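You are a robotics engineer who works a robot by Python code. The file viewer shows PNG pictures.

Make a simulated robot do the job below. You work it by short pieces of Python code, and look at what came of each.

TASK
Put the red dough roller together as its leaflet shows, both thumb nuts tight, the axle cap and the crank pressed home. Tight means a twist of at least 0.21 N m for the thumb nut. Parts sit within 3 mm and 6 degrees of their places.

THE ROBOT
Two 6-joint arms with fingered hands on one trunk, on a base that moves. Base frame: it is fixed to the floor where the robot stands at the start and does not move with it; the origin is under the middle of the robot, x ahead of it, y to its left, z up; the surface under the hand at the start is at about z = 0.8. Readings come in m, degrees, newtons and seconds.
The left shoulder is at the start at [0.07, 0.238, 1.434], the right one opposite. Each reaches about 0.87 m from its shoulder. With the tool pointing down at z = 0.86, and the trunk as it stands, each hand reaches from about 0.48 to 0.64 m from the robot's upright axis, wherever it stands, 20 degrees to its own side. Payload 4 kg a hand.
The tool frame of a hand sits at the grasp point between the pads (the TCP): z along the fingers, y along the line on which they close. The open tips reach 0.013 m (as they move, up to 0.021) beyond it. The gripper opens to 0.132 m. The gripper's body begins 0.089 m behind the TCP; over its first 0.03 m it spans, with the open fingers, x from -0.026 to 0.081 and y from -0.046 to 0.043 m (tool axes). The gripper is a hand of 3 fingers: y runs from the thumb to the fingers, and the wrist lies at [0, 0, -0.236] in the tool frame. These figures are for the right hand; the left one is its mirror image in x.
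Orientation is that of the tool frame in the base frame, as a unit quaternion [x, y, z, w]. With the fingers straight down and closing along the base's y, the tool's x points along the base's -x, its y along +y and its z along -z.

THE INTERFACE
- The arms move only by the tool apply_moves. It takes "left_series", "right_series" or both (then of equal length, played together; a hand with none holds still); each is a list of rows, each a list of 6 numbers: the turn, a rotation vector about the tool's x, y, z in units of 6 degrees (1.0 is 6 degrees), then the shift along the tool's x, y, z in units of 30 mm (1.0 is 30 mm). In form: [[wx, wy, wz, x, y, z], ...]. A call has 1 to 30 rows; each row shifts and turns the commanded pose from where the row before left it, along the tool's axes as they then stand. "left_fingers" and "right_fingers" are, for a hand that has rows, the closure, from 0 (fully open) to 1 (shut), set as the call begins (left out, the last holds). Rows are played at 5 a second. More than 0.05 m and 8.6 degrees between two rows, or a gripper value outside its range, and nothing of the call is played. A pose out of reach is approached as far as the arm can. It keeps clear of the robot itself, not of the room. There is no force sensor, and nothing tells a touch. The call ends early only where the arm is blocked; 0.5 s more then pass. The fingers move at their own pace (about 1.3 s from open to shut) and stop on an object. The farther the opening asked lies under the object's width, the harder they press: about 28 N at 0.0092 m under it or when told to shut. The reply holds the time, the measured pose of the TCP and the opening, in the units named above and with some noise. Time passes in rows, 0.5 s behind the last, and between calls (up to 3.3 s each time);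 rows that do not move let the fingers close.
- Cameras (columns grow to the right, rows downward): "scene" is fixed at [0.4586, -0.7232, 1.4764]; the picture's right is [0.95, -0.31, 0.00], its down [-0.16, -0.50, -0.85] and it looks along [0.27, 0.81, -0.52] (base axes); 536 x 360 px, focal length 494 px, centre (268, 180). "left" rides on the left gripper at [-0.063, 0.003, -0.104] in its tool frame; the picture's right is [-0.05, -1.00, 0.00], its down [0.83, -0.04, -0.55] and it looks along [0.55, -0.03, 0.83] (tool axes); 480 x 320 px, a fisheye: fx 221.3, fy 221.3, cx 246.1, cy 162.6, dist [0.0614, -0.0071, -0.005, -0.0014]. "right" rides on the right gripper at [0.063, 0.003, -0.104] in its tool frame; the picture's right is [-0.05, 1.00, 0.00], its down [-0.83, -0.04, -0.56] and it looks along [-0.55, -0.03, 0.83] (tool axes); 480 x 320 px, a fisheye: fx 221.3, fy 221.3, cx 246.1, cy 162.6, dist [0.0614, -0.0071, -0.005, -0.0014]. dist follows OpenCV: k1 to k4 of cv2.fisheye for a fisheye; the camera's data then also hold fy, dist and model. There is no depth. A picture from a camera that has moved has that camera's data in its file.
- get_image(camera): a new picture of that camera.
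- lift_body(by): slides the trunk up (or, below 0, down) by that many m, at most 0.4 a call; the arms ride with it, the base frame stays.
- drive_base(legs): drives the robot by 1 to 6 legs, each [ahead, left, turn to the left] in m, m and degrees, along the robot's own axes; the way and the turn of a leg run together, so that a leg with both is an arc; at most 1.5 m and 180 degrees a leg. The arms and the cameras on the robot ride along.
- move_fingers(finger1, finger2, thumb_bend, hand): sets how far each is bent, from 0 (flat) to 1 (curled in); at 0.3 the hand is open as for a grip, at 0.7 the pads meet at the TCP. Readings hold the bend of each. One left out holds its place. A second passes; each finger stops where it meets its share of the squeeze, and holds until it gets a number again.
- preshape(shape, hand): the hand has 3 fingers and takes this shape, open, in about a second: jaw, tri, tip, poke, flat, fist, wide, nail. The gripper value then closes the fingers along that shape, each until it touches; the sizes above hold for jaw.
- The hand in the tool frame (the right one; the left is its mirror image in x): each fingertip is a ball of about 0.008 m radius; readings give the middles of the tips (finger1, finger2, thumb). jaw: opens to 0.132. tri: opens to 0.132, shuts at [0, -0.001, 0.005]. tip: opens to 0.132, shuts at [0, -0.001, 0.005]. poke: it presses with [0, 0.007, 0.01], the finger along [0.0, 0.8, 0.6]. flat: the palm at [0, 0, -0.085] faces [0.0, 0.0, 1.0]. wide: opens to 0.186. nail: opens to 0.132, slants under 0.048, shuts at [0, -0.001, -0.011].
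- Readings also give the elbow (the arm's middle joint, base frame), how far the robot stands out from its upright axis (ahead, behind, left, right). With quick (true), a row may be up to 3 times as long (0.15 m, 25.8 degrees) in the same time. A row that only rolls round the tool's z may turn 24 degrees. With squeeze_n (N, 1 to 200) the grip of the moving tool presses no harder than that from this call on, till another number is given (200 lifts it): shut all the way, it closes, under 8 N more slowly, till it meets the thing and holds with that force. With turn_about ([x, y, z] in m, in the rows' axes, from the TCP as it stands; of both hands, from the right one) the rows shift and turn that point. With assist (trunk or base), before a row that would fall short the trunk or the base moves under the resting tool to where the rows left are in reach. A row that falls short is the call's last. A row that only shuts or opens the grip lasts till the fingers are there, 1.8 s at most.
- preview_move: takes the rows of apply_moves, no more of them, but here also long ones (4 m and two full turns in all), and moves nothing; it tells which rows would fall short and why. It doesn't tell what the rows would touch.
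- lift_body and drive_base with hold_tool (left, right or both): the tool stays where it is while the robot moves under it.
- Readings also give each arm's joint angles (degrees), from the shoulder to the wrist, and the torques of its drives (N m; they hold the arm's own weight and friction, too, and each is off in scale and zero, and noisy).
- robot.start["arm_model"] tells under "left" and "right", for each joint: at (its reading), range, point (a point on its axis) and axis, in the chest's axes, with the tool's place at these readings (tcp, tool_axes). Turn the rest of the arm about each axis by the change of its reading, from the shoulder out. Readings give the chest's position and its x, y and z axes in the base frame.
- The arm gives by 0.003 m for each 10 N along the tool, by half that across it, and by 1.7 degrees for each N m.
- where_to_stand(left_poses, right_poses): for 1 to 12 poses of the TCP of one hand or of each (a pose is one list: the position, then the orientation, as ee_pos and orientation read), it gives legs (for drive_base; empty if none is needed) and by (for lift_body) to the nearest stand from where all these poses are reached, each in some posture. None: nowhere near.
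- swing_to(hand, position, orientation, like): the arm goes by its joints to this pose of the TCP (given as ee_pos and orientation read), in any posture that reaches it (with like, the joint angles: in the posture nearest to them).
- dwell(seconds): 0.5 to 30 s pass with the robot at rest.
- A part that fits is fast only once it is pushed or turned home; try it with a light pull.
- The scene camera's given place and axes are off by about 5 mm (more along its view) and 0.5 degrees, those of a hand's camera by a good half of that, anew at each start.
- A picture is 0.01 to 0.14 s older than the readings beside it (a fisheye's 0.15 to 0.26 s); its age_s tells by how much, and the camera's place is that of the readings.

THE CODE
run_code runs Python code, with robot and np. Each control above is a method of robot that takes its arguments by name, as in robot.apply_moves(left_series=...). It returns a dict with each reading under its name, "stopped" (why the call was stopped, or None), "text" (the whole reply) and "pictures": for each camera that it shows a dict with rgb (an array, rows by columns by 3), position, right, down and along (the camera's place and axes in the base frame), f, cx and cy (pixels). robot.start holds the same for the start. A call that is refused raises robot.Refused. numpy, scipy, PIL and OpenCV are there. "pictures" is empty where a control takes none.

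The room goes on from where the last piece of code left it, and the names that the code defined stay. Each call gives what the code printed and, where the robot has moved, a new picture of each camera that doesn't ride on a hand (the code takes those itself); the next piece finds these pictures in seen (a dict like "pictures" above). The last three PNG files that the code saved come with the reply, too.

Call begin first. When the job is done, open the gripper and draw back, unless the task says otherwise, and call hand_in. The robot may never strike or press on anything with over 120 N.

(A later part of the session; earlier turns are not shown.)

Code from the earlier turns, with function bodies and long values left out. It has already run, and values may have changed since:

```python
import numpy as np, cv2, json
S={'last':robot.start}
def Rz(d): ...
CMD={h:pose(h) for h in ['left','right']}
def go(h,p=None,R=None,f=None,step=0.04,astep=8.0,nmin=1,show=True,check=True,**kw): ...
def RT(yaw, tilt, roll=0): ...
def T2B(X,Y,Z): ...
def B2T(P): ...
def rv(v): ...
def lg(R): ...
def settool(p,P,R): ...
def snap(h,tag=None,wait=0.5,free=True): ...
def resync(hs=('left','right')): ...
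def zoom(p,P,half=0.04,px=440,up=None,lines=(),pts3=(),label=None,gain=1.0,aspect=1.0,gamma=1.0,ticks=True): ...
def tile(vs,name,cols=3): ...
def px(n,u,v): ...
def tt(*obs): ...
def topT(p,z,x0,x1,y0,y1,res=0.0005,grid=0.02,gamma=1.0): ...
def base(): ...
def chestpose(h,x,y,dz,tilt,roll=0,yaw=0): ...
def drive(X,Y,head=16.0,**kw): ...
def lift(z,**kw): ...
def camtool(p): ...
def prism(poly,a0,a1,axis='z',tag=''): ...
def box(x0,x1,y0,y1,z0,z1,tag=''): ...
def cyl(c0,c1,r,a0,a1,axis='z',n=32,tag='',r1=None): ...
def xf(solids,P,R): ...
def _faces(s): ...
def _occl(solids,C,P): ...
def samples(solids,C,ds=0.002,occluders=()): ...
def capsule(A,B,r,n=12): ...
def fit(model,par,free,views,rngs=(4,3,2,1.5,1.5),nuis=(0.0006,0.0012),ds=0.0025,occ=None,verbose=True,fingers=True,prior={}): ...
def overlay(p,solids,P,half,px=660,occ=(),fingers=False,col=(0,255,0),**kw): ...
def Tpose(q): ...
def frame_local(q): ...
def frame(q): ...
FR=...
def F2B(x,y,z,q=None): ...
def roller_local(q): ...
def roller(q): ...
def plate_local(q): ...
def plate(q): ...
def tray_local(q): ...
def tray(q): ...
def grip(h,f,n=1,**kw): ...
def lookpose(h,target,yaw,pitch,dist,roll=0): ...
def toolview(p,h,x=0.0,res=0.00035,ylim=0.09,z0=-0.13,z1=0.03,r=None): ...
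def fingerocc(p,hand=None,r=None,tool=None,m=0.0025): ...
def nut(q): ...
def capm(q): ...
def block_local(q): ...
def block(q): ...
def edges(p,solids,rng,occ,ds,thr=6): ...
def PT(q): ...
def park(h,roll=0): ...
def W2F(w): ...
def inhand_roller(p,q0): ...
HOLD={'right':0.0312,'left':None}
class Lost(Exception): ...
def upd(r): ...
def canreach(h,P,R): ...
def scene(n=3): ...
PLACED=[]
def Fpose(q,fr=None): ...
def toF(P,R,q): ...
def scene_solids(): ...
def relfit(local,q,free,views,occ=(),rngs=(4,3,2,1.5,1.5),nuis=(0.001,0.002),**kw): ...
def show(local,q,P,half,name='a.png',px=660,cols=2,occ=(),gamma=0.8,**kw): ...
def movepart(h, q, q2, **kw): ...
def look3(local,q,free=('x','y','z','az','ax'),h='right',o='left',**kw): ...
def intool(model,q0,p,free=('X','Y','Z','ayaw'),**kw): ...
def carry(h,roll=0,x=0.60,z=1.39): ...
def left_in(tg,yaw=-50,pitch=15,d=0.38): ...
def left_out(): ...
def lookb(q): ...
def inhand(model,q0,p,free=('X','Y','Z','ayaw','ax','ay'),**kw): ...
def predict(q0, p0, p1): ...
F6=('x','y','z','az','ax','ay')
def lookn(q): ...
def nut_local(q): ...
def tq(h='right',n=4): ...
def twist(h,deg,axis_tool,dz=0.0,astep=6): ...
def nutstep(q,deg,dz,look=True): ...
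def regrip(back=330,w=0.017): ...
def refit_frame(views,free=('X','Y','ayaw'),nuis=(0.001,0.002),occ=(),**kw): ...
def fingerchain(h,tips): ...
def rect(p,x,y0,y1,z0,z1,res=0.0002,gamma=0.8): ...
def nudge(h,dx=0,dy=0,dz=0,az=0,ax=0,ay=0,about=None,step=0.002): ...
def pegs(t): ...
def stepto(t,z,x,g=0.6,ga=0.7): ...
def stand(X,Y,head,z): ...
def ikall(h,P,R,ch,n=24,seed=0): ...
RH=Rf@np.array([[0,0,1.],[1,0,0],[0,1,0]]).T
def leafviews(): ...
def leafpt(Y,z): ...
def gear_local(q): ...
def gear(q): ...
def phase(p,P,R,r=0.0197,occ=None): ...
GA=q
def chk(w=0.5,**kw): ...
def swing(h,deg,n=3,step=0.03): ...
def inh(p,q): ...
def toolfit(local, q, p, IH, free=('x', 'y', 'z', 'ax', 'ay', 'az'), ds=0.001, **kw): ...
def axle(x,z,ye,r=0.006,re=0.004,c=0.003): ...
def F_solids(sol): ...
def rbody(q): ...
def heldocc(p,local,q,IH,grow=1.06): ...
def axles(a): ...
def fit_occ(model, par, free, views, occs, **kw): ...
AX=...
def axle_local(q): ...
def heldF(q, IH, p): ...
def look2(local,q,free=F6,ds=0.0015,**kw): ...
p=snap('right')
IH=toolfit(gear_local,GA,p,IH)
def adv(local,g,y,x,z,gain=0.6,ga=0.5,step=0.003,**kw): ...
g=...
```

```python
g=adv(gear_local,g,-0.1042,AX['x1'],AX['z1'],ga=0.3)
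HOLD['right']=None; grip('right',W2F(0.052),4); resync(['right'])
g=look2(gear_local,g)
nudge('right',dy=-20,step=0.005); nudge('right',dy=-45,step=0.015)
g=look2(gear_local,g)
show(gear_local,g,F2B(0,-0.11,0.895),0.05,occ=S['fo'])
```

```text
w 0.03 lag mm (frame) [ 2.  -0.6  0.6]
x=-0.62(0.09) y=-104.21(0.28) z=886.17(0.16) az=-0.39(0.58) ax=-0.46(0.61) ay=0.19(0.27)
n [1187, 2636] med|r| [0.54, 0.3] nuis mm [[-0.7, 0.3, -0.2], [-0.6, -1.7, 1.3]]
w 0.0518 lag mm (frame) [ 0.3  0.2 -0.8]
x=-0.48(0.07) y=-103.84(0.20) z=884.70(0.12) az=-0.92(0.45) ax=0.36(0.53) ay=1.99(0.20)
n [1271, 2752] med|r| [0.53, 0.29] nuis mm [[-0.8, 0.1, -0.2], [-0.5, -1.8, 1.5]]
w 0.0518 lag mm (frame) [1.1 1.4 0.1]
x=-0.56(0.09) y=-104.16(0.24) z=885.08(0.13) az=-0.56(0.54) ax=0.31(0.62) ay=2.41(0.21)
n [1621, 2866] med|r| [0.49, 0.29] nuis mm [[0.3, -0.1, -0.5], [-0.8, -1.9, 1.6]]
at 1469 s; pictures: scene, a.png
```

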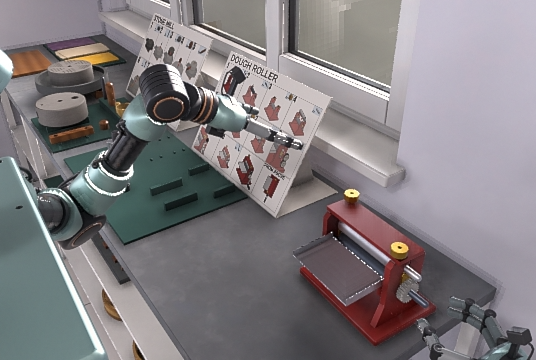

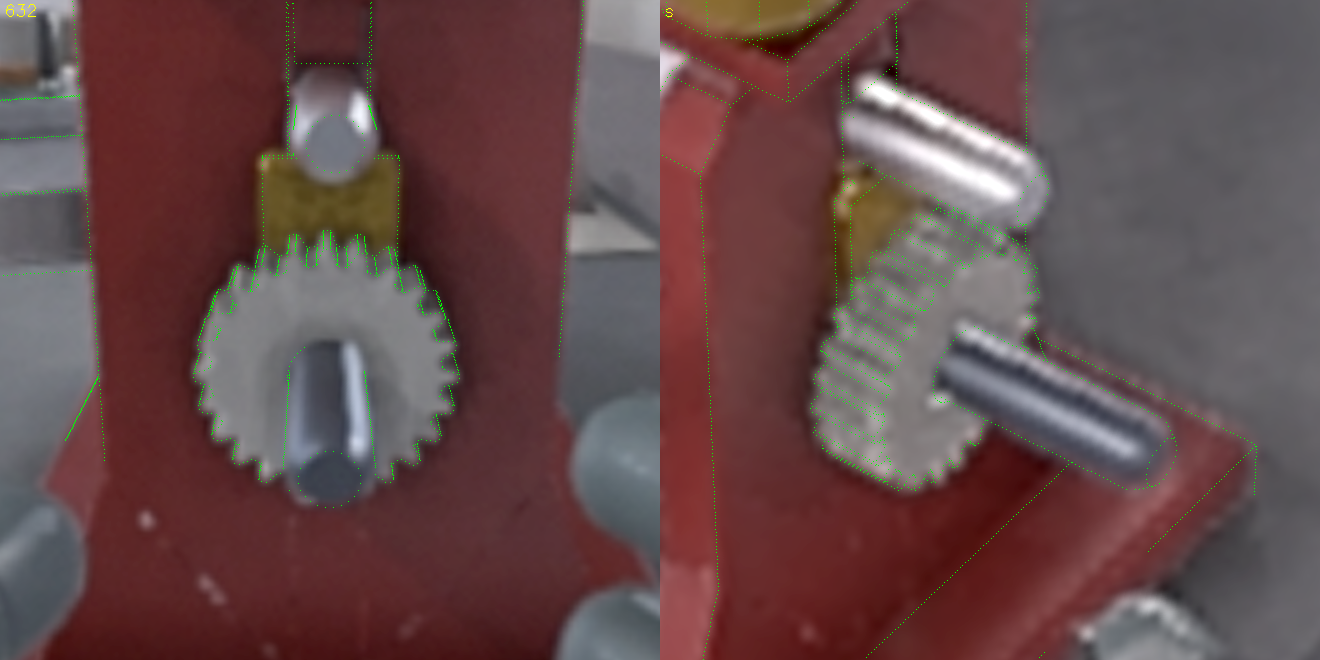

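```python
PLACED.append((gear_local,g)); GL=g
def leave_axles(roll=0):
    go('right',F2B(-0.02,-0.215,0.93),RH,step=0.02,show=False)
    lift(1.39); drive(-0.05,B2T(base()[0])[1],16)
    b,a=base(); R=rv(Rz(a)@np.array([np.pi/2,0,0]))@RT(a,0,90); Wp=chestpose('right',0.58,-0.26,-0.44+0.236,0,0)[0]
    go('right',Wp+R[:,2]*0.236,R,show=False); swing('right',-90,step=0.045)
    go('right',*chestpose('right',0.57,-0.25,-0.42,0,roll)); park('left',0)
leave_axles()
drive(-0.075,0.62,16); lift(1.31)
g0=T2B(0.4825,0.3745,0.819); gv2=[]
for d,roll in (((0.0,0,0.085),0),((0.0,0.0,0.07),-40),((0.0,0.0,0.045),0)):
    go('right',g0+T2B(*d),RT(16,0,roll),f=W2F(0.058)); gv2.append(snap('right'))
tile([zoom(p,g0,0.05,600) for p in gv2],'a.png',3)
```

```text
[] [0.263, -0.3811, 1.3872]
[]
base T [-0.0555 -0.4364  0.    ] 15.5 stands [0.677, 0.261, 0.522, 0.395] t 1476.1
right t=1481.6 pos [ 0.6863 -0.5284  0.9475] err mm [-1.4  3.  -0.3] rot err [-0.16 -0.02  0.03] w 0.0518 q [31.5, 2.2, 0.0, 74.0, 1.8, -105.5, -1.0]
right t=1484.4 pos [ 0.6758 -0.5218  0.9658] err mm [ 0.3  2.7 -0.4] rot err [-0.02  0.11  0.24] w 0.0518 q [30.6, 1.1, 0.0, 78.9, 0.9, -109.4, -90.8]
left t=1486.4 pos [ 0.5245 -0.0166  1.1677] err mm [ 0.3 -0.2  1.5] rot err [-0.15  0.2   0.22] w 0.1319 q [18.4, 16.9, 0.0, 128.2, 15.7, -103.3, 101.0]
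[]
base T [-0.0577  0.6044  0.    ] 14.2 stands [0.606, 0.262, 0.393, 0.319] t 1492.0
[] [-0.2093, 0.5724, 1.3097]
right t=1494.3 pos [0.371  0.4868 0.9034] err mm [ 1.9  0.2 -0.6] rot err [-0.11 -0.02  0.1 ] w 0.0573 q [27.0, -2.6, 0.0, 87.5, -2.7, -114.4, -92.0]
right t=1496.3 pos [0.3699 0.4854 0.8895] err mm [ 0.8 -1.2  0.5] rot err [-0.05 -0.15  0.05] w 0.0573 q [26.1, -2.4, 0.0, 86.0, -2.3, -111.9, -131.9]
right t=1498.3 pos [0.3681 0.4858 0.8627] err mm [-1.  -0.8 -1.3] rot err [ 0.1   0.13 -0.02] w 0.0573 q [24.8, -2.3, 0.0, 83.2, -2.1, -108.1, -91.8]
at 1499 s; pictures: scene, a.png
```

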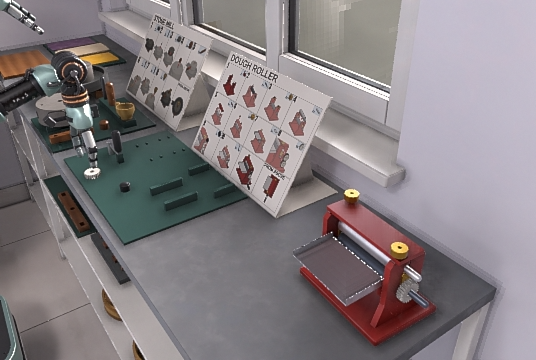

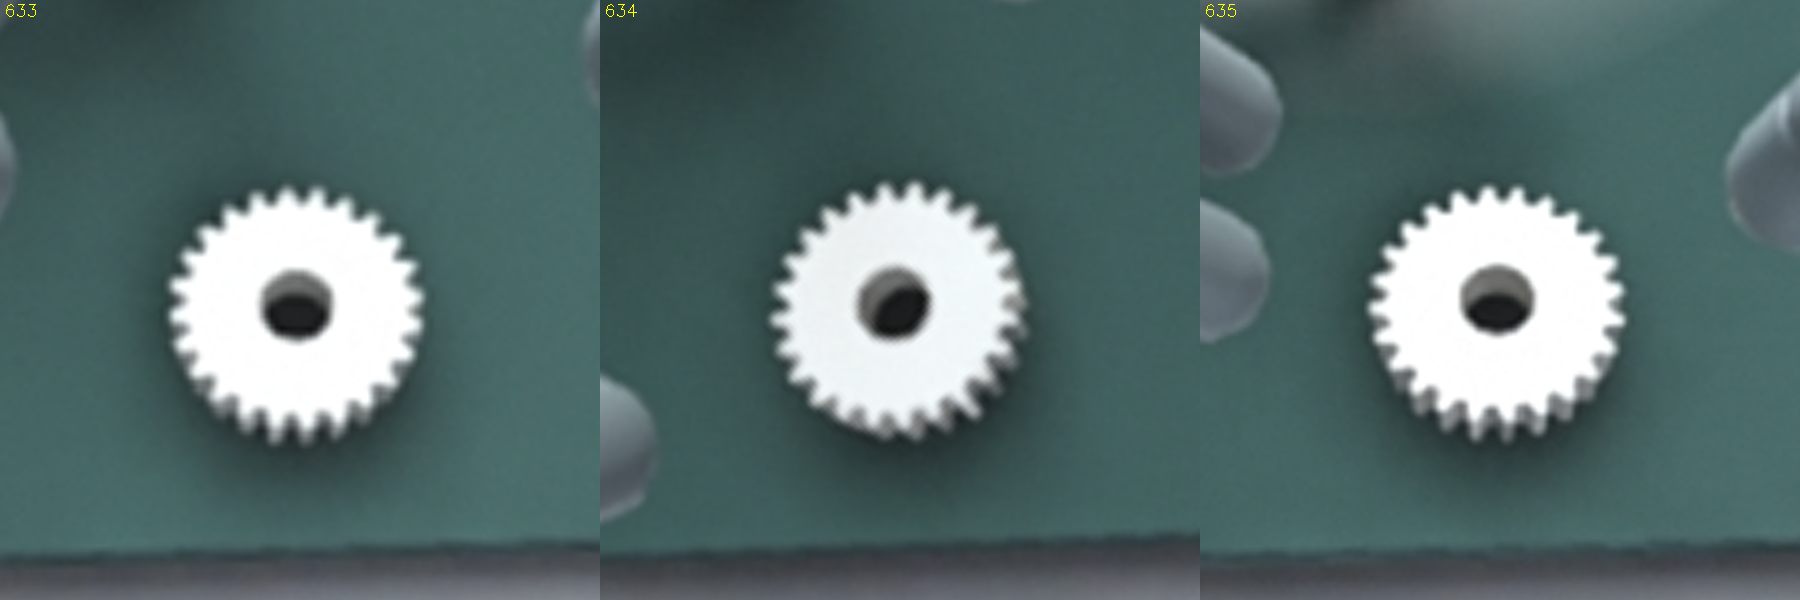

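```python
q=dict(GA,X=0.4822,Y=0.3748); q['ayaw']=np.radians(phase(gv2[0],*Tpose(q))[0])
q=fit(gear,q,['X','Y','ayaw'],gv2,rngs=(3,2,1.5,1.5),ds=0.001); print(fit(gear,q,['X','Y','ayaw','r','hr'],gv2,rngs=(1.5,),ds=0.001) and '')
Rg=RT(16,0,0); Pg=PT(q)+Rg@np.array([0,-0.002,0])
go('right',Pg+[0,0,0.018],Rg,step=0.01); p=snap('right'); q=inhand(gear,q,p,free=('X','Y','ayaw'),ds=0.001)
Pg=PT(q)+Rg@np.array([0,-0.002,0])
go('right',Pg+[0,0,0.006],Rg,step=0.005); p=snap('right'); q=inhand(gear,q,p,free=('X','Y','ayaw'),ds=0.001)
Pc,Rc=CMD['right']; go('right',Pc+Rc@np.array([0,0,0.0040]),step=0.002)
p=snap('right',free=False); q=inhand(gear,q,p,free=('X','Y','ayaw'),ds=0.001)
r=grip('right',W2F(0.021),6); print(r['right_gripper_width'],r['right_fingertips'])
p1=snap('right',free=False); q1=inhand(gear,dict(q,Y=q['Y']+0.001),p1,ds=0.001,rngs=(5,4,3,2,1.5,1.5))
resync(['right']); Pc,Rc=CMD['right']; go('right',Pc+[0,0,0.006],step=0.003)
ps=[p1]; qs=[q1]
for i in range(3): chk(1.5)
tile([overlay(ps[i],gear(qs[i]),PT(qs[i]),0.045,660) for i in (0,-1)],'a.png',2)
```

```text
X=482.21(0.37) Y=375.28(0.37) ayaw=4.90(0.10)
n [697, 677, 660] med|r| [0.27, 0.26, 0.25] nuis mm [[0.2, 0.2, 0.6], [0.2, -0.3, 0.1], [-0.4, 0.2, -0.2]]
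X=482.11(0.38) Y=375.26(0.37) ayaw=4.92(0.10) r=21.10(0.05) hr=6.14(0.08)
n [694, 671, 648] med|r| [0.27, 0.31, 0.31] nuis mm [[0.2, 0.1, 0.4], [0.1, -0.2, -0.2], [-0.3, 0.1, -0.5]]

right t=1499.8 pos [0.3696 0.485  0.8372] err mm [ 0.4 -0.4  0.2] rot err [0.1  0.13 0.21] w 0.0573 q [24.1, -2.0, 0.0, 79.5, -1.8, -103.7, -91.9]
in tool [ 0.2  2.  18.1] angles [4.9 0.  0. ] w 0.0573 [[0.012, 0.0361, 0.0051], [-0.0116, 0.0367, 0.0045], [0.0001, -0.0373, 0.0042]]
right t=1501.2 pos [0.3692 0.4846 0.8268] err mm [ 0.  -0.8  1.8] rot err [-0.1  -0.13 -0.26] w 0.0573 q [23.6, -2.1, 0.0, 78.3, -2.1, -101.6, -91.4]
in tool [-0.2  2.2  6.9] angles [4.93 0.   0.  ] w 0.0573 [[0.012, 0.0361, 0.0051], [-0.0116, 0.0367, 0.0045], [0.0001, -0.0373, 0.0042]]
right t=1502.6 pos [0.369  0.4851 0.8227] err mm [-0.3 -0.3  1.4] rot err [-0.07 -0.12 -0.11] w 0.057 q [23.6, -2.0, 0.0, 77.7, -2.0, -101.0, -91.5]
in tool [-0.9  1.8  3.6] angles [4.9 0.  0. ] w 0.0579 [[0.011, 0.0374, 0.005], [-0.0121, 0.0374, 0.0057], [-0.0002, -0.0382, 0.0034]]
0.0312 [[0.0115, 0.0239, 0.0053], [-0.0123, 0.0232, 0.0048], [-0.0001, -0.0222, 0.0032]]
in tool [1.  2.6 1.3] angles [ 0.69 -0.95  0.69] w 0.0312 [[0.0115, 0.0239, 0.0053], [-0.0123, 0.0232, 0.0048], [-0.0001, -0.0222, 0.0032]]
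right t=1506.0 pos [0.3695 0.4853 0.8263] err mm [-0.5  0.  -0.9] rot err [-0.11 -0.02 -0.  ] w 0.0312 q [23.8, -2.1, 0.0, 78.2, -2.1, -101.7, -91.5]
in tool [1.  2.5 1.3] angles [ 0.47 -1.57  1.07] w 0.0312 [[0.0115, 0.0239, 0.0053], [-0.0121, 0.0215, 0.0054], [-0.0001, -0.0222, 0.0032]]
   T [0.4814 0.3761 0.8257]
in tool [1.  2.5 1.4] angles [ 0.41 -1.84  1.1 ] w 0.0312 [[0.0115, 0.0239, 0.0053], [-0.0121, 0.0215, 0.0054], [-0.0001, -0.0222, 0.0032]]
   T [0.4815 0.3761 0.8256]
in tool [1.  2.5 1.4] angles [ 0.39 -1.9   1.11] w 0.0312 [[0.0115, 0.0239, 0.0053], [-0.0121, 0.0215, 0.0054], [-0.0001, -0.0222, 0.0032]]
   T [0.4815 0.3761 0.8255]
at 1511 s; pictures: scene, a.png
```

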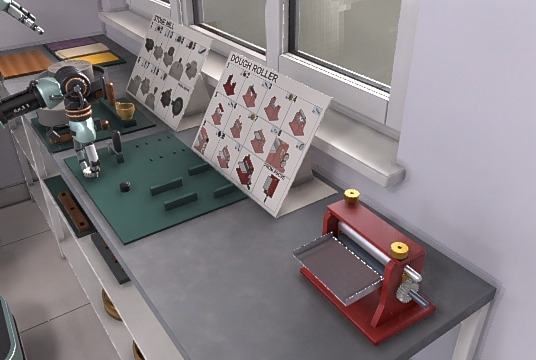

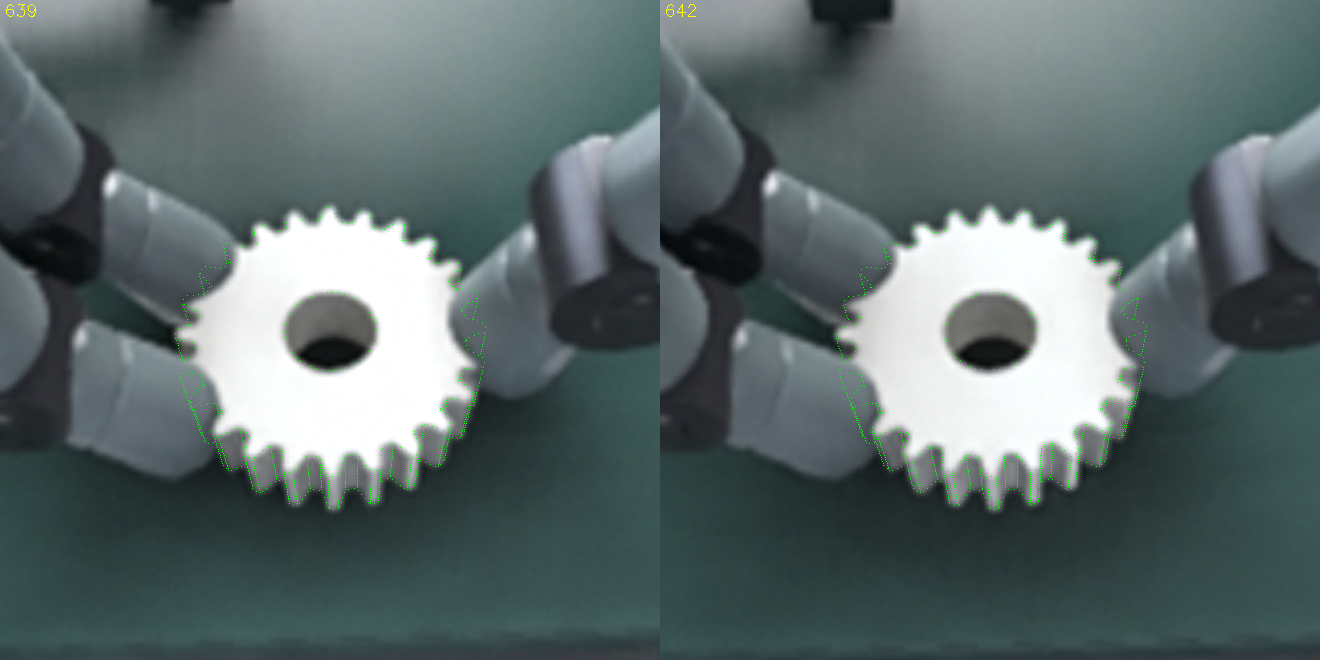

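```python
HOLD['right']=0.030
Pc,Rc=CMD['right']; go('right',Pc+[0,0,0.05],step=0.008); chk(1.0)
lift(1.39); chk()
drive(-0.02,-0.15,16); chk()
IH=inh(ps[-1],qs[-1])
def to_axles(local,q,IH,y=-0.215):
    go('left',*chestpose('left',0.58,0.32,-0.08,60),show=False)
    go('right',*chestpose('right',0.58,-0.26,-0.44,0,45),astep=6,show=False); go('right',*chestpose('right',0.58,-0.26,-0.44,0,90),astep=6,show=False)
    swing('right',90)
    p=snap('right'); IH=toolfit(local,q,p,IH)
    drive(-0.03,-0.44,16); drive(0.15,-0.44,16)
    Pc,Rc=CMD['right']; go('right',F2B(-0.02,y,Pc[2]-0.02),RH,step=0.02)
    lift(1.15)
    p=snap('right'); IH=toolfit(local,q,p,IH); return p,IH
p,IH=to_axles(gear_local,GA,IH)
g=heldF(GA,IH,p); g=look2(gear_local,g)
show(gear_local,g,F2B(0,-0.16,0.91),0.08,occ=S['fo'])
def toothang(g):
    # angle of a tooth from straight up, about the frame's y, in -7.5..7.5
    R=Tpose(FR)[1].T@Fpose(g)[1]; d=R[:,0]; return (np.degrees(np.arctan2(d[0],d[2]))+7.5)%15-7.5
print(toothang(GL),toothang(g))
```

```text
right t=1512.5 pos [0.3707 0.4839 0.8758] err mm [ 1.1 -1.7 -1.2] rot err [-0.02 -0.06  0.03] w 0.0312 q [25.4, -2.2, 0.0, 84.8, -2.2, -110.0, -91.8]
in tool [1.  2.5 1.4] angles [ 0.37 -1.68  0.93] w 0.0312 [[0.0115, 0.0239, 0.0053], [-0.0121, 0.0215, 0.0054], [-0.0001, -0.0222, 0.0032]]
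   T [0.4822 0.375  0.8746]
[] [-0.2091, 0.5717, 1.3886]
in tool [1.1 2.5 1.2] angles [ 0.33 -1.41  0.38] w 0.0312 [[0.0115, 0.0239, 0.0053], [-0.0121, 0.0215, 0.0054], [-0.0001, -0.0222, 0.0032]]
   T [0.4816 0.3759 0.955 ]
[]
base T [-0.0294 -0.1533  0.    ] 15.2 stands [0.581, 0.263, 0.395, 0.292] t 1520.2
in tool [0.7 2.5 1.8] angles [ 1.22 -1.62  0.75] w 0.0312 [[0.0115, 0.0239, 0.0053], [-0.0121, 0.0215, 0.0054], [-0.0001, -0.0222, 0.0032]]
   T [ 0.5163 -0.3749  0.9548]
right t=1531.4 pos [ 0.5773 -0.0267  1.187 ] err mm [-0.   0.3  0.2] rot err [-0.06  0.05  0.02] w 0.0313 q [31.7, 2.7, 0.0, 73.7, 92.7, -91.0, 15.3]
in tool [0.7 2.5 1.6] axis tilt (x,y) deg [ 1.77 -1.73] w 0.0313 [[0.0118, 0.0229, 0.0047], [-0.0121, 0.0215, 0.0054], [-0.0001, -0.0222, 0.0032]]
[]
base T [-0.0274 -0.443   0.    ] 15.8 stands [0.64, 0.265, 0.514, 0.301] t 1534.8
[]
base T [ 0.149  -0.4375  0.    ] 15.7 stands [0.639, 0.267, 0.516, 0.3] t 1537.0
right t=1538.8 pos [ 0.8799 -0.3352  1.1671] err mm [0.6 1.  0. ] rot err [-0.19  0.15  0.03] w 0.0306 q [38.5, 13.2, 0.0, 57.0, 100.9, -95.4, 6.2]
[] [0.2606, -0.3846, 1.1518]
in tool [1.  2.1 1. ] axis tilt (x,y) deg [ 1.29 -1.64] w 0.0306 [[0.0118, 0.0229, 0.0047], [-0.0121, 0.0215, 0.0054], [0.0, -0.0231, 0.0032]]
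w 0.0306 lag mm (frame) [ 0.1 -0.1 -0.2]
x=-18.49(0.16) y=-214.66(0.21) z=928.65(0.18) az=1.44(0.52) ax=1.39(0.47) ay=0.06(0.23)
n [1508, 3127] med|r| [0.4, 0.3] nuis mm [[-0.2, -0.4, -0.0], [-0.7, -1.8, 1.4]]
0.22461879060708156 3.109744017488424
at 1543 s; pictures: scene, a.png
```

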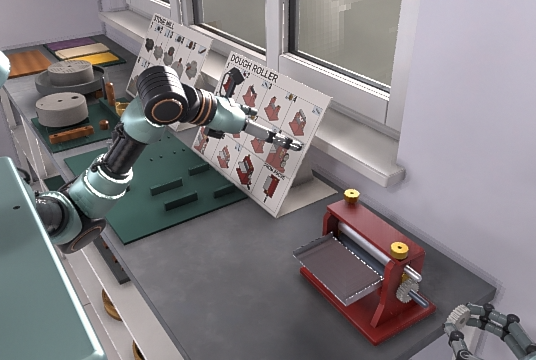

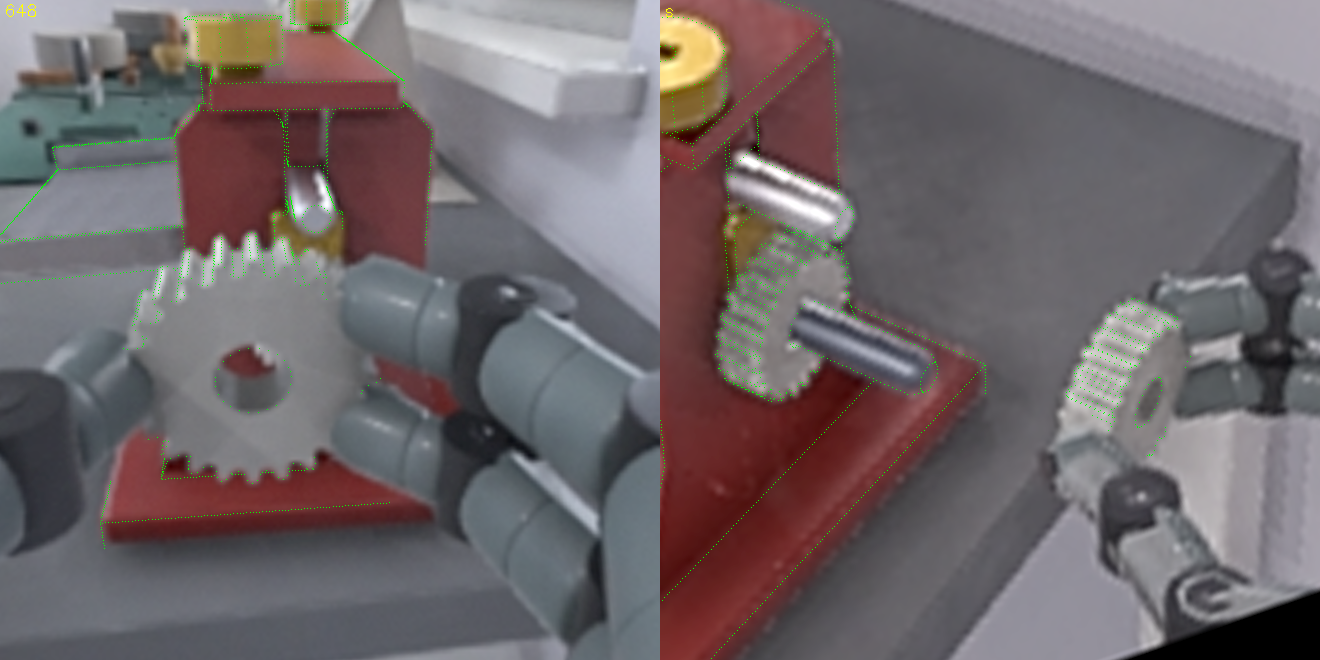

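```python
g=movepart('right',g,dict(g,x=AX['x2'],z=AX['z2'],y=-0.165,az=0,ax=0,ay=g['ay']+np.radians(7.3-toothang(g))),step=0.012)
g=look2(gear_local,g); print(toothang(g))
g=adv(gear_local,g,-0.135,AX['x2'],AX['z2'],gain=1,step=0.006); print(toothang(g))
show(gear_local,g,F2B(0,-0.12,0.91),0.055,occ=S['fo'])
# the lower gear's phase now
oth=[s for f,q in PLACED[:-1] for s in xf(f(q),*Fpose(q))]+frame(FR)+xf(gear_local(g),*Fpose(g))
gl=fit(lambda q:oth+xf(gear_local(q),*Fpose(q)),GL,['ay','y'],S['fitviews'],occ=S['fo'],ds=0.0015); print(toothang(gl))
```

```text
right t=1544.9 pos [ 0.8858 -0.2847  0.9248] err mm [ 0.5 -1.5  1.3] rot err [ 0.32 -0.39  0.1 ] w 0.0306 q [41.2, 7.6, 0.0, 53.7, 94.5, -91.7, 8.7]
w 0.0306 lag mm (frame) [-0.1 -0.6  0.5]
x=0.61(0.12) y=-165.72(0.22) z=924.96(0.16) az=-0.47(0.53) ax=0.43(0.50) ay=3.63(0.23)
n [1476, 3030] med|r| [0.45, 0.3] nuis mm [[-0.2, -0.4, -0.3], [-0.5, -1.9, 1.3]]
6.639159130908695
w 0.0306 lag mm (frame) [-0.6  0.2 -0.7]
x=0.38(0.10) y=-133.70(0.21) z=923.34(0.15) az=-0.44(0.53) ax=-0.16(0.52) ay=3.66(0.25)
n [1550, 2867] med|r| [0.45, 0.3] nuis mm [[0.1, -0.4, 0.2], [-0.4, -1.8, 1.2]]
6.670643666222986
ay=2.73(0.36) y=-104.22(0.21)
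n [1534, 2857] med|r| [0.45, 0.29] nuis mm [[-0.1, -0.1, 0.1], [-0.1, -0.4, 0.3]]
0.5512795675014388
at 1547 s; pictures: scene, a.png
```

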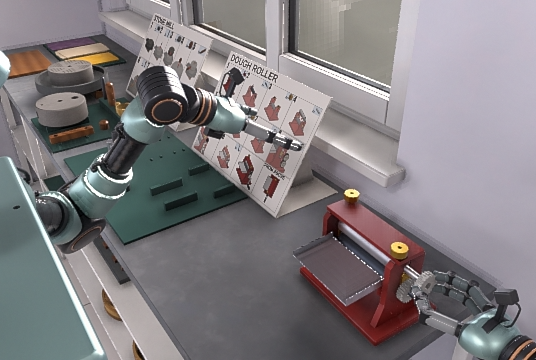

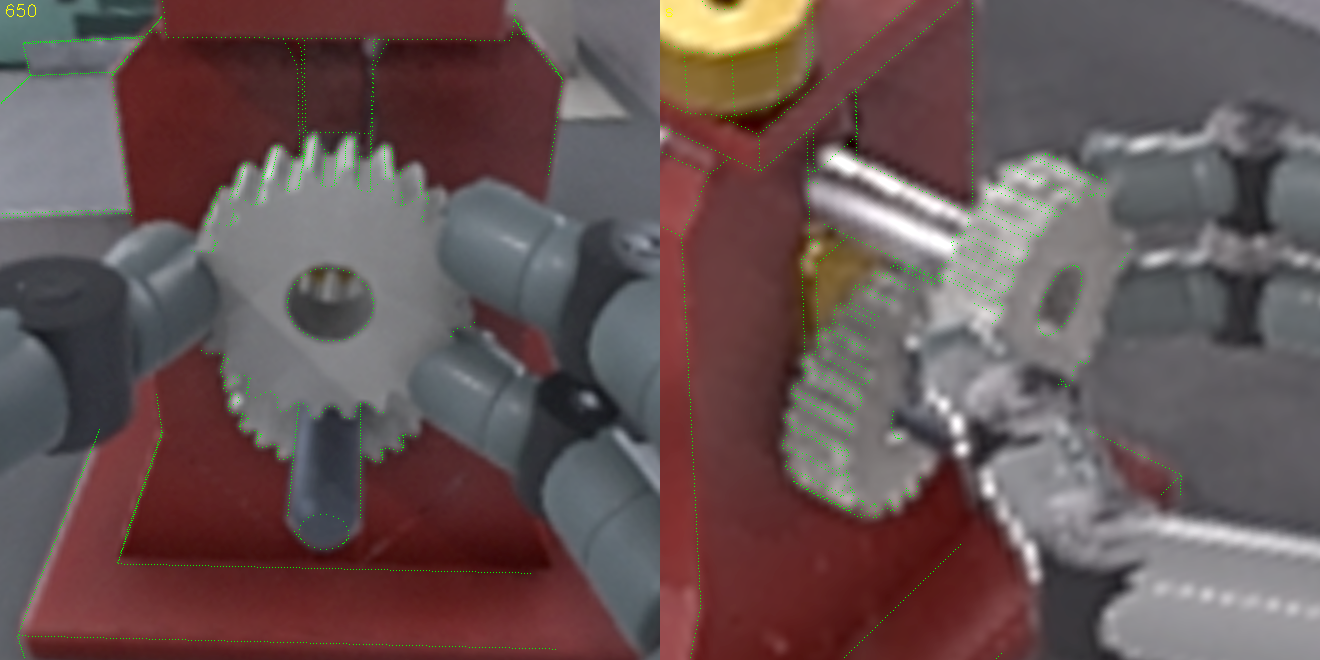

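```python
for y in (-0.1295,-0.125,-0.120,-0.1145,-0.109,-0.1048):
    g=adv(gear_local,g,y,AX['x2'],AX['z2'])
    if g['y']<y-0.002 or max(abs(g['az']),abs(g['ax']))>np.radians(3): print('STOP'); break
print(toothang(g))
show(gear_local,g,F2B(0,-0.11,0.91),0.055,occ=S['fo'])
```

```text
w 0.0306 lag mm (frame) [-0.1  0.1 -0.4]
x=0.67(0.10) y=-129.77(0.21) z=924.07(0.14) az=-0.22(0.52) ax=-0.37(0.51) ay=3.45(0.25)
n [1543, 2786] med|r| [0.4, 0.29] nuis mm [[-0.2, -1.0, 0.3], [-0.4, -1.8, 1.2]]
w 0.0306 lag mm (frame) [0.  0.5 0.2]
x=0.78(0.09) y=-124.55(0.21) z=924.58(0.14) az=-0.04(0.52) ax=-0.28(0.51) ay=3.46(0.24)
n [1539, 2721] med|r| [0.46, 0.29] nuis mm [[-0.1, -0.7, -0.1], [-0.4, -1.7, 1.2]]
w 0.0306 lag mm (frame) [-0.1  0.5  1.2]
x=0.86(0.09) y=-119.89(0.21) z=924.55(0.14) az=0.01(0.52) ax=-0.51(0.50) ay=3.48(0.24)
n [1537, 2667] med|r| [0.44, 0.3] nuis mm [[0.3, -0.6, -0.9], [-0.3, -1.8, 1.4]]
w 0.0306 lag mm (frame) [ 0.6  0.4 -0.7]
x=0.86(0.09) y=-114.51(0.23) z=924.45(0.14) az=-0.05(0.52) ax=-0.44(0.50) ay=3.70(0.25)
n [1545, 2638] med|r| [0.44, 0.29] nuis mm [[-0.3, -1.0, 0.8], [-0.4, -1.8, 1.3]]
w 0.0306 lag mm (frame) [ 0.8 -0.1  0.3]
x=0.95(0.09) y=-108.72(0.25) z=924.40(0.14) az=-0.19(0.52) ax=0.07(0.53) ay=3.81(0.25)
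n [1559, 2582] med|r| [0.42, 0.29] nuis mm [[-0.5, -0.3, -0.0], [-0.4, -1.8, 1.5]]
w 0.0306 lag mm (frame) [ 1.5 -0.5 -0.4]
x=0.99(0.09) y=-105.51(0.24) z=924.37(0.14) az=-0.17(0.52) ax=-0.02(0.53) ay=3.77(0.25)
n [1623, 2567] med|r| [0.43, 0.29] nuis mm [[-1.0, -0.5, 0.5], [-0.4, -1.8, 1.4]]
6.780643237784062
at 1555 s; pictures: scene, a.png
```

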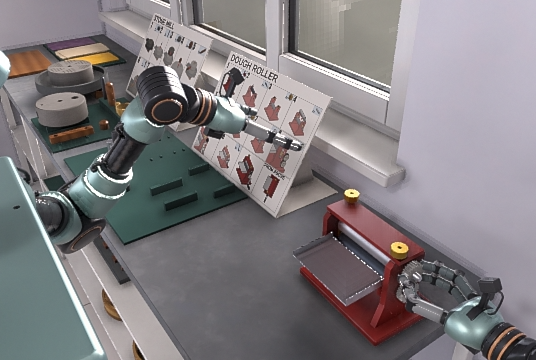

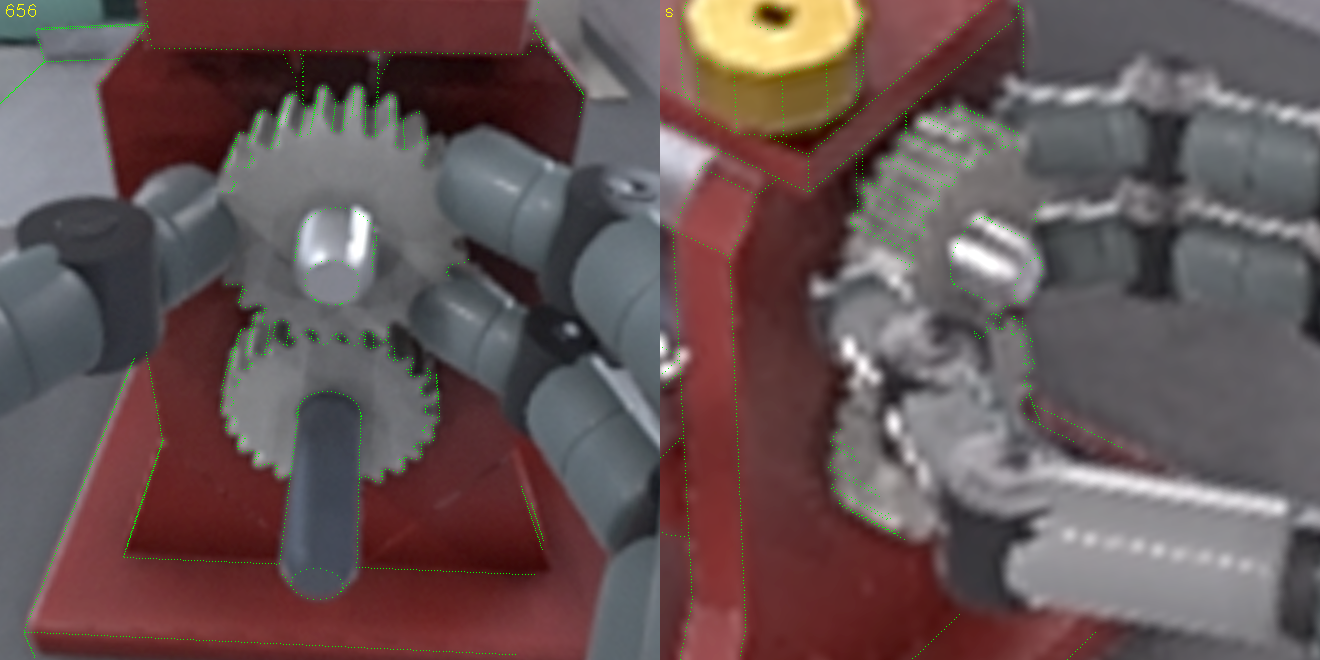

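```python
g=adv(gear_local,g,-0.1042,AX['x2'],AX['z2'],ga=0.2)
HOLD['right']=None; grip('right',W2F(0.052),4); resync(['right'])
nudge('right',dy=-15,step=0.005); nudge('right',dy=-40,step=0.015)
g=look2(gear_local,g); PLACED.append((gear_local,g)); GU=g
def endfit(views,extra=lambda a:[],a0=None,free=None,occ=(),**kw):
    # both gears and both axle tips, everything else fixed
    oth=frame(FR)+[s for f,q in PLACED if f not in(gear_local,axle_local) for s in xf(f(q),*Fpose(q))]
    a=dict(dict(y1=AX['y1'],y2=AX['y2'],g1=GL['y'],g2=GU['y'],a1=GL['ay'],a2=GU['ay']),**(a0 or {}))
    def m(a):
        q1=dict(GL,y=a['g1'],ay=a['a1']); q2=dict(GU,y=a['g2'],ay=a['a2'])
        return oth+axles(dict(AX,y1=a['y1'],y2=a['y2']))+xf(gear_local(q1),*Fpose(q1))+xf(gear_local(q2),*Fpose(q2))+extra(a)
    a=fit(m,a,free or list(a),views,occ=list(occ),ds=0.0015,nuis=(0.001,0.002),**kw); S['endsol']=m(a); return a
v1=snap('right'); go('right',F2B(-0.055,-0.165,0.915),RH,step=0.02); v2=snap('right'); s=scene()
EN=endfit([v1,v2,s])
tile([overlay(p,S['endsol'],F2B(0,-0.11,0.905),0.05,600,gamma=0.8) for p in S['fitviews']],'a.png',3)
print(toothang(dict(GL,ay=EN['a1'])),toothang(dict(GU,ay=EN['a2'])))
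```

```text
w 0.0309 lag mm (frame) [ 0.8 -0.7 -0.2]
x=0.70(0.09) y=-104.57(0.25) z=924.73(0.14) az=-0.42(0.53) ax=0.07(0.53) ay=3.89(0.25)
n [1603, 2562] med|r| [0.42, 0.29] nuis mm [[-0.4, -0.0, 0.7], [-0.4, -1.7, 1.3]]
w 0.0518 lag mm (frame) [ 0.1 -0.3  2.4]
x=0.59(0.07) y=-103.73(0.22) z=924.06(0.12) az=-0.31(0.50) ax=0.19(0.56) ay=4.09(0.20)
n [2072, 2992] med|r| [0.43, 0.3] nuis mm [[-0.5, -1.1, 0.3], [-0.3, -1.7, 1.2]]
right t=1562.5 pos [ 0.8331 -0.2964  0.9152] err mm [-0.2 -0.3  0.2] rot err [ 0.06 -0.05  0.03] w 0.0519 q [29.7, 8.6, 0.0, 69.7, 97.9, -91.3, 9.4]
y1=-142.66(0.27) y2=-117.25(0.31) g1=-104.28(0.19) g2=-103.82(0.17) a1=2.31(0.23) a2=4.32(0.15)
n [2079, 1983, 3120] med|r| [0.42, 0.45, 0.3] nuis mm [[-0.4, -1.2, 0.2], [0.1, 0.4, -0.4], [-0.6, -1.7, 1.3]]
0.12649150293523803 7.33199253638395
at 1563 s; pictures: scene, a.png
```

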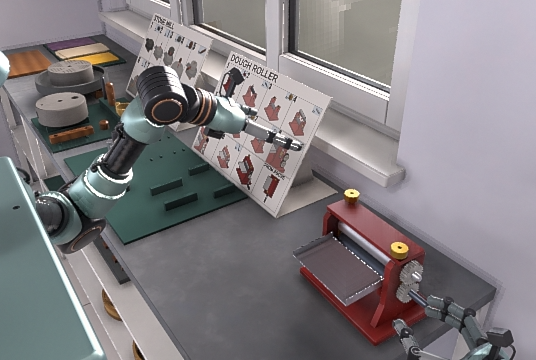

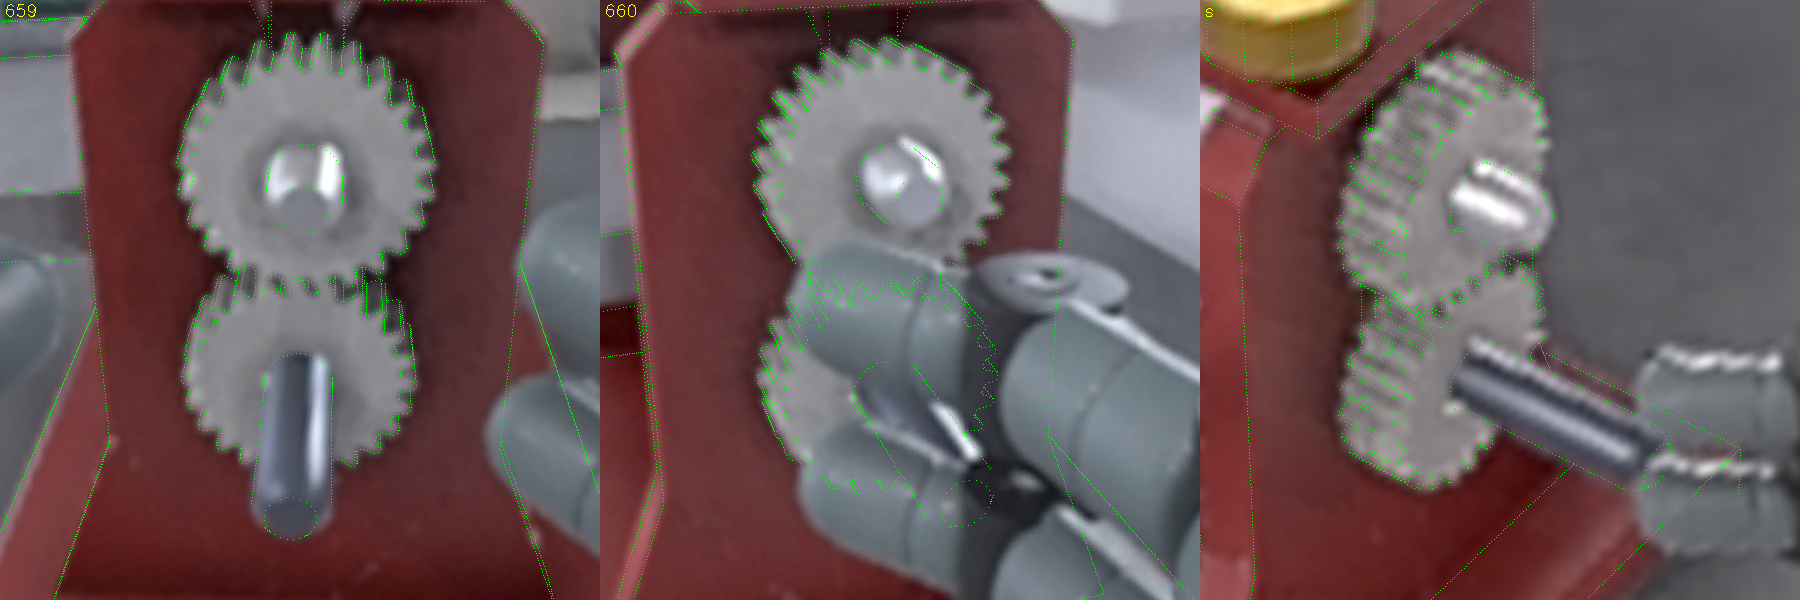

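```python
GL=dict(GL,y=EN['g1'],ay=EN['a1']); GU=dict(GU,y=EN['g2'],ay=EN['a2']); PLACED[-2]=(gear_local,GL); PLACED[-1]=(gear_local,GU)
print([f.__name__ for f,q in PLACED])
nudge('right',dy=-30,step=0.015)
leave_axles()
drive(-0.035,0.505,16); lift(1.31)
c0=T2B(0.529,0.257,0.818); cv=[]
for d,roll,tilt in (((0.0,0,0.08),0,0),((0.0,0.0,0.05),-70,0),((0.0,0.0,0.05),70,0),((0.0,0.0,0.04),0,0)):
    go('right',c0+T2B(*d),RT(16,tilt,roll),f=W2F(0.058)); cv.append(snap('right'))
tile([zoom(p,c0,0.025,600,gamma=0.55) for p in cv],'a.png',2)
```

```text
['rbody', 'block_local', 'block_local', 'rbody', 'plate_local', 'nut_local', 'nut_local', 'tray_local', 'axle_local', 'axle_local', 'gear_local', 'gear_local']
[] [0.2623, -0.3847, 1.3837]
[]
base T [-0.0443 -0.4382  0.    ] 15.9 stands [0.678, 0.266, 0.514, 0.395] t 1570.5
right t=1576.0 pos [ 0.6973 -0.5244  0.9449] err mm [-2.3  1.5  0.3] rot err [-0.09  0.07  0.11] w 0.0519 q [32.3, 2.5, 0.0, 72.7, 2.2, -105.1, -0.8]
right t=1578.9 pos [ 0.6881 -0.5184  0.9647] err mm [0.7 0.5 0.2] rot err [0.07 0.36 0.54] w 0.0519 q [31.5, 1.5, 0.0, 77.8, 1.5, -109.5, -90.8]
left t=1580.2 pos [ 0.5316 -0.0108  1.1657] err mm [-1.   1.1  1.2] rot err [0.16 0.03 0.04] w 0.1319 q [18.9, 16.4, 0.0, 127.3, 15.3, -102.8, 99.9]
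[]
base T [-0.0341  0.5099  0.    ] 15.5 stands [0.612, 0.266, 0.39, 0.321] t 1585.4
[] [-0.1622, 0.4846, 1.3117]
right t=1587.7 pos [0.4453 0.3828 0.897 ] err mm [ 0.8 -2.4 -1. ] rot err [-0.16  0.32  0.21] w 0.0574 q [29.9, 3.1, 0.0, 81.6, 2.9, -111.8, -91.3]
right t=1590.5 pos [0.4454 0.3853 0.8673] err mm [ 0.9  0.1 -0.7] rot err [-0.01 -0.16 -0.3 ] w 0.0578 q [28.4, 2.8, 0.0, 78.6, 2.6, -106.7, -161.0]
right t=1594.9 pos [0.4455 0.385  0.8686] err mm [ 1.  -0.2  0.6] rot err [-0.   -0.26 -0.  ] w 0.0578 q [28.3, 2.9, 0.0, 78.8, 2.7, -106.8, -21.3]
right t=1597.5 pos [0.4446 0.3854 0.8577] err mm [ 0.1  0.2 -0.3] rot err [ 0.02 -0.11  0.1 ] w 0.0578 q [28.0, 2.7, 0.0, 77.5, 2.5, -105.3, -91.3]
at 1598 s; pictures: scene, a.png
```

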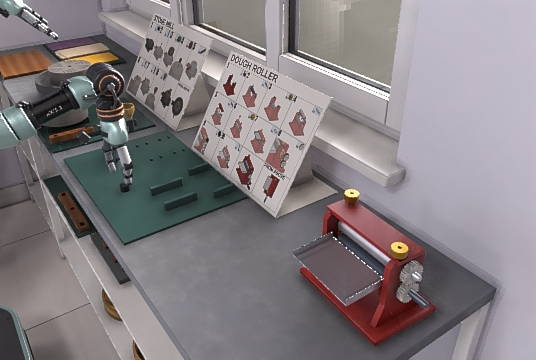

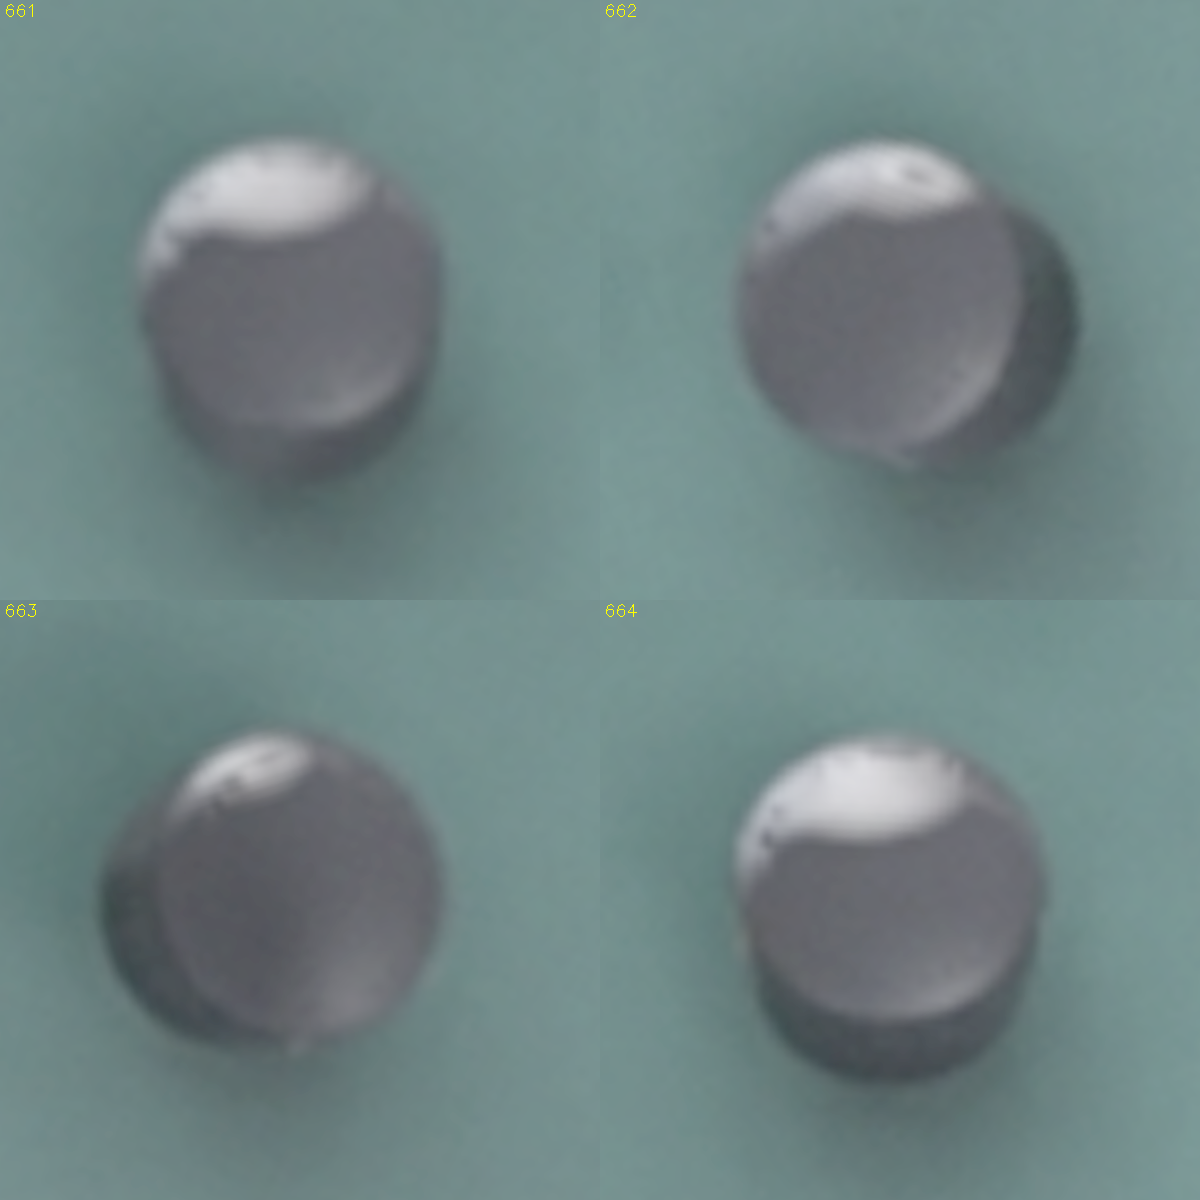

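```python
def cap_local(q): return [cyl(0,0,q['r'],-q['h'],0,n=32)]
def cap2(q): return xf(cap_local(q),*Tpose(dict(q,Z=0.807+q['h'])))
q=fit(cap2,dict(X=0.529,Y=0.257,ayaw=0,r=0.0127,h=0.015),['X','Y','r','h'],cv,rngs=(3,2,1.5,1.5),ds=0.001); q['Z']=0.807+q['h']; CA=q
tile([overlay(p,capm(q),PT(q),0.025,500,gamma=0.55) for p in S['fitviews']],'a.png',4)
Rg=RT(16,0,0); Pg=PT(q)+Rg@np.array([0,-0.0015,0])
go('right',Pg+[0,0,0.015],Rg,f=W2F(0.042),step=0.01); p=snap('right'); q=inhand(capm,q,p,free=('X','Y'),ds=0.001)
Pg=PT(q)+Rg@np.array([0,-0.0015,0])
go('right',Pg+[0,0,0.004],Rg,step=0.005); p=snap('right'); q=inhand(capm,q,p,free=('X','Y'),ds=0.001)
tile([overlay(p,capm(q),PT(q),0.04,660,gamma=0.7)],'b.png',1)
```

```text
X=528.70(0.34) Y=257.81(0.33) r=12.43(0.07) h=17.09(0.44)
n [120, 119, 116, 125] med|r| [0.22, 0.18, 0.21, 0.19] nuis mm [[0.2, 0.2, 0.0], [0.1, 0.6, 0.3], [-0.3, -1.0, 0.3], [-0.0, 0.1, -0.0]]
right t=1598.9 pos [0.4433 0.3846 0.8395] err mm [-1.1  0.2  0.4] rot err [ 0.02 -0.11 -0.02] w 0.042 q [27.3, 2.7, 0.0, 75.1, 2.5, -102.2, -91.2]
in tool [-0.7  1.2 15.2] angles [0. 0. 0.] w 0.0419 [[0.0113, 0.029, 0.0056], [-0.0117, 0.0286, 0.005], [-0.0001, -0.0305, 0.0032]]
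right t=1600.3 pos [0.4437 0.3841 0.8292] err mm [-0.7  0.1  1.1] rot err [ 0.02 -0.11 -0.02] w 0.042 q [27.2, 2.7, 0.0, 73.2, 2.5, -100.2, -91.3]
in tool [0.2 1.9 4.4] angles [0. 0. 0.] w 0.042 [[0.0113, 0.029, 0.0056], [-0.0117, 0.0286, 0.005], [-0.0001, -0.0305, 0.0032]]
at 1601 s; pictures: scene, a.png, b.png
```

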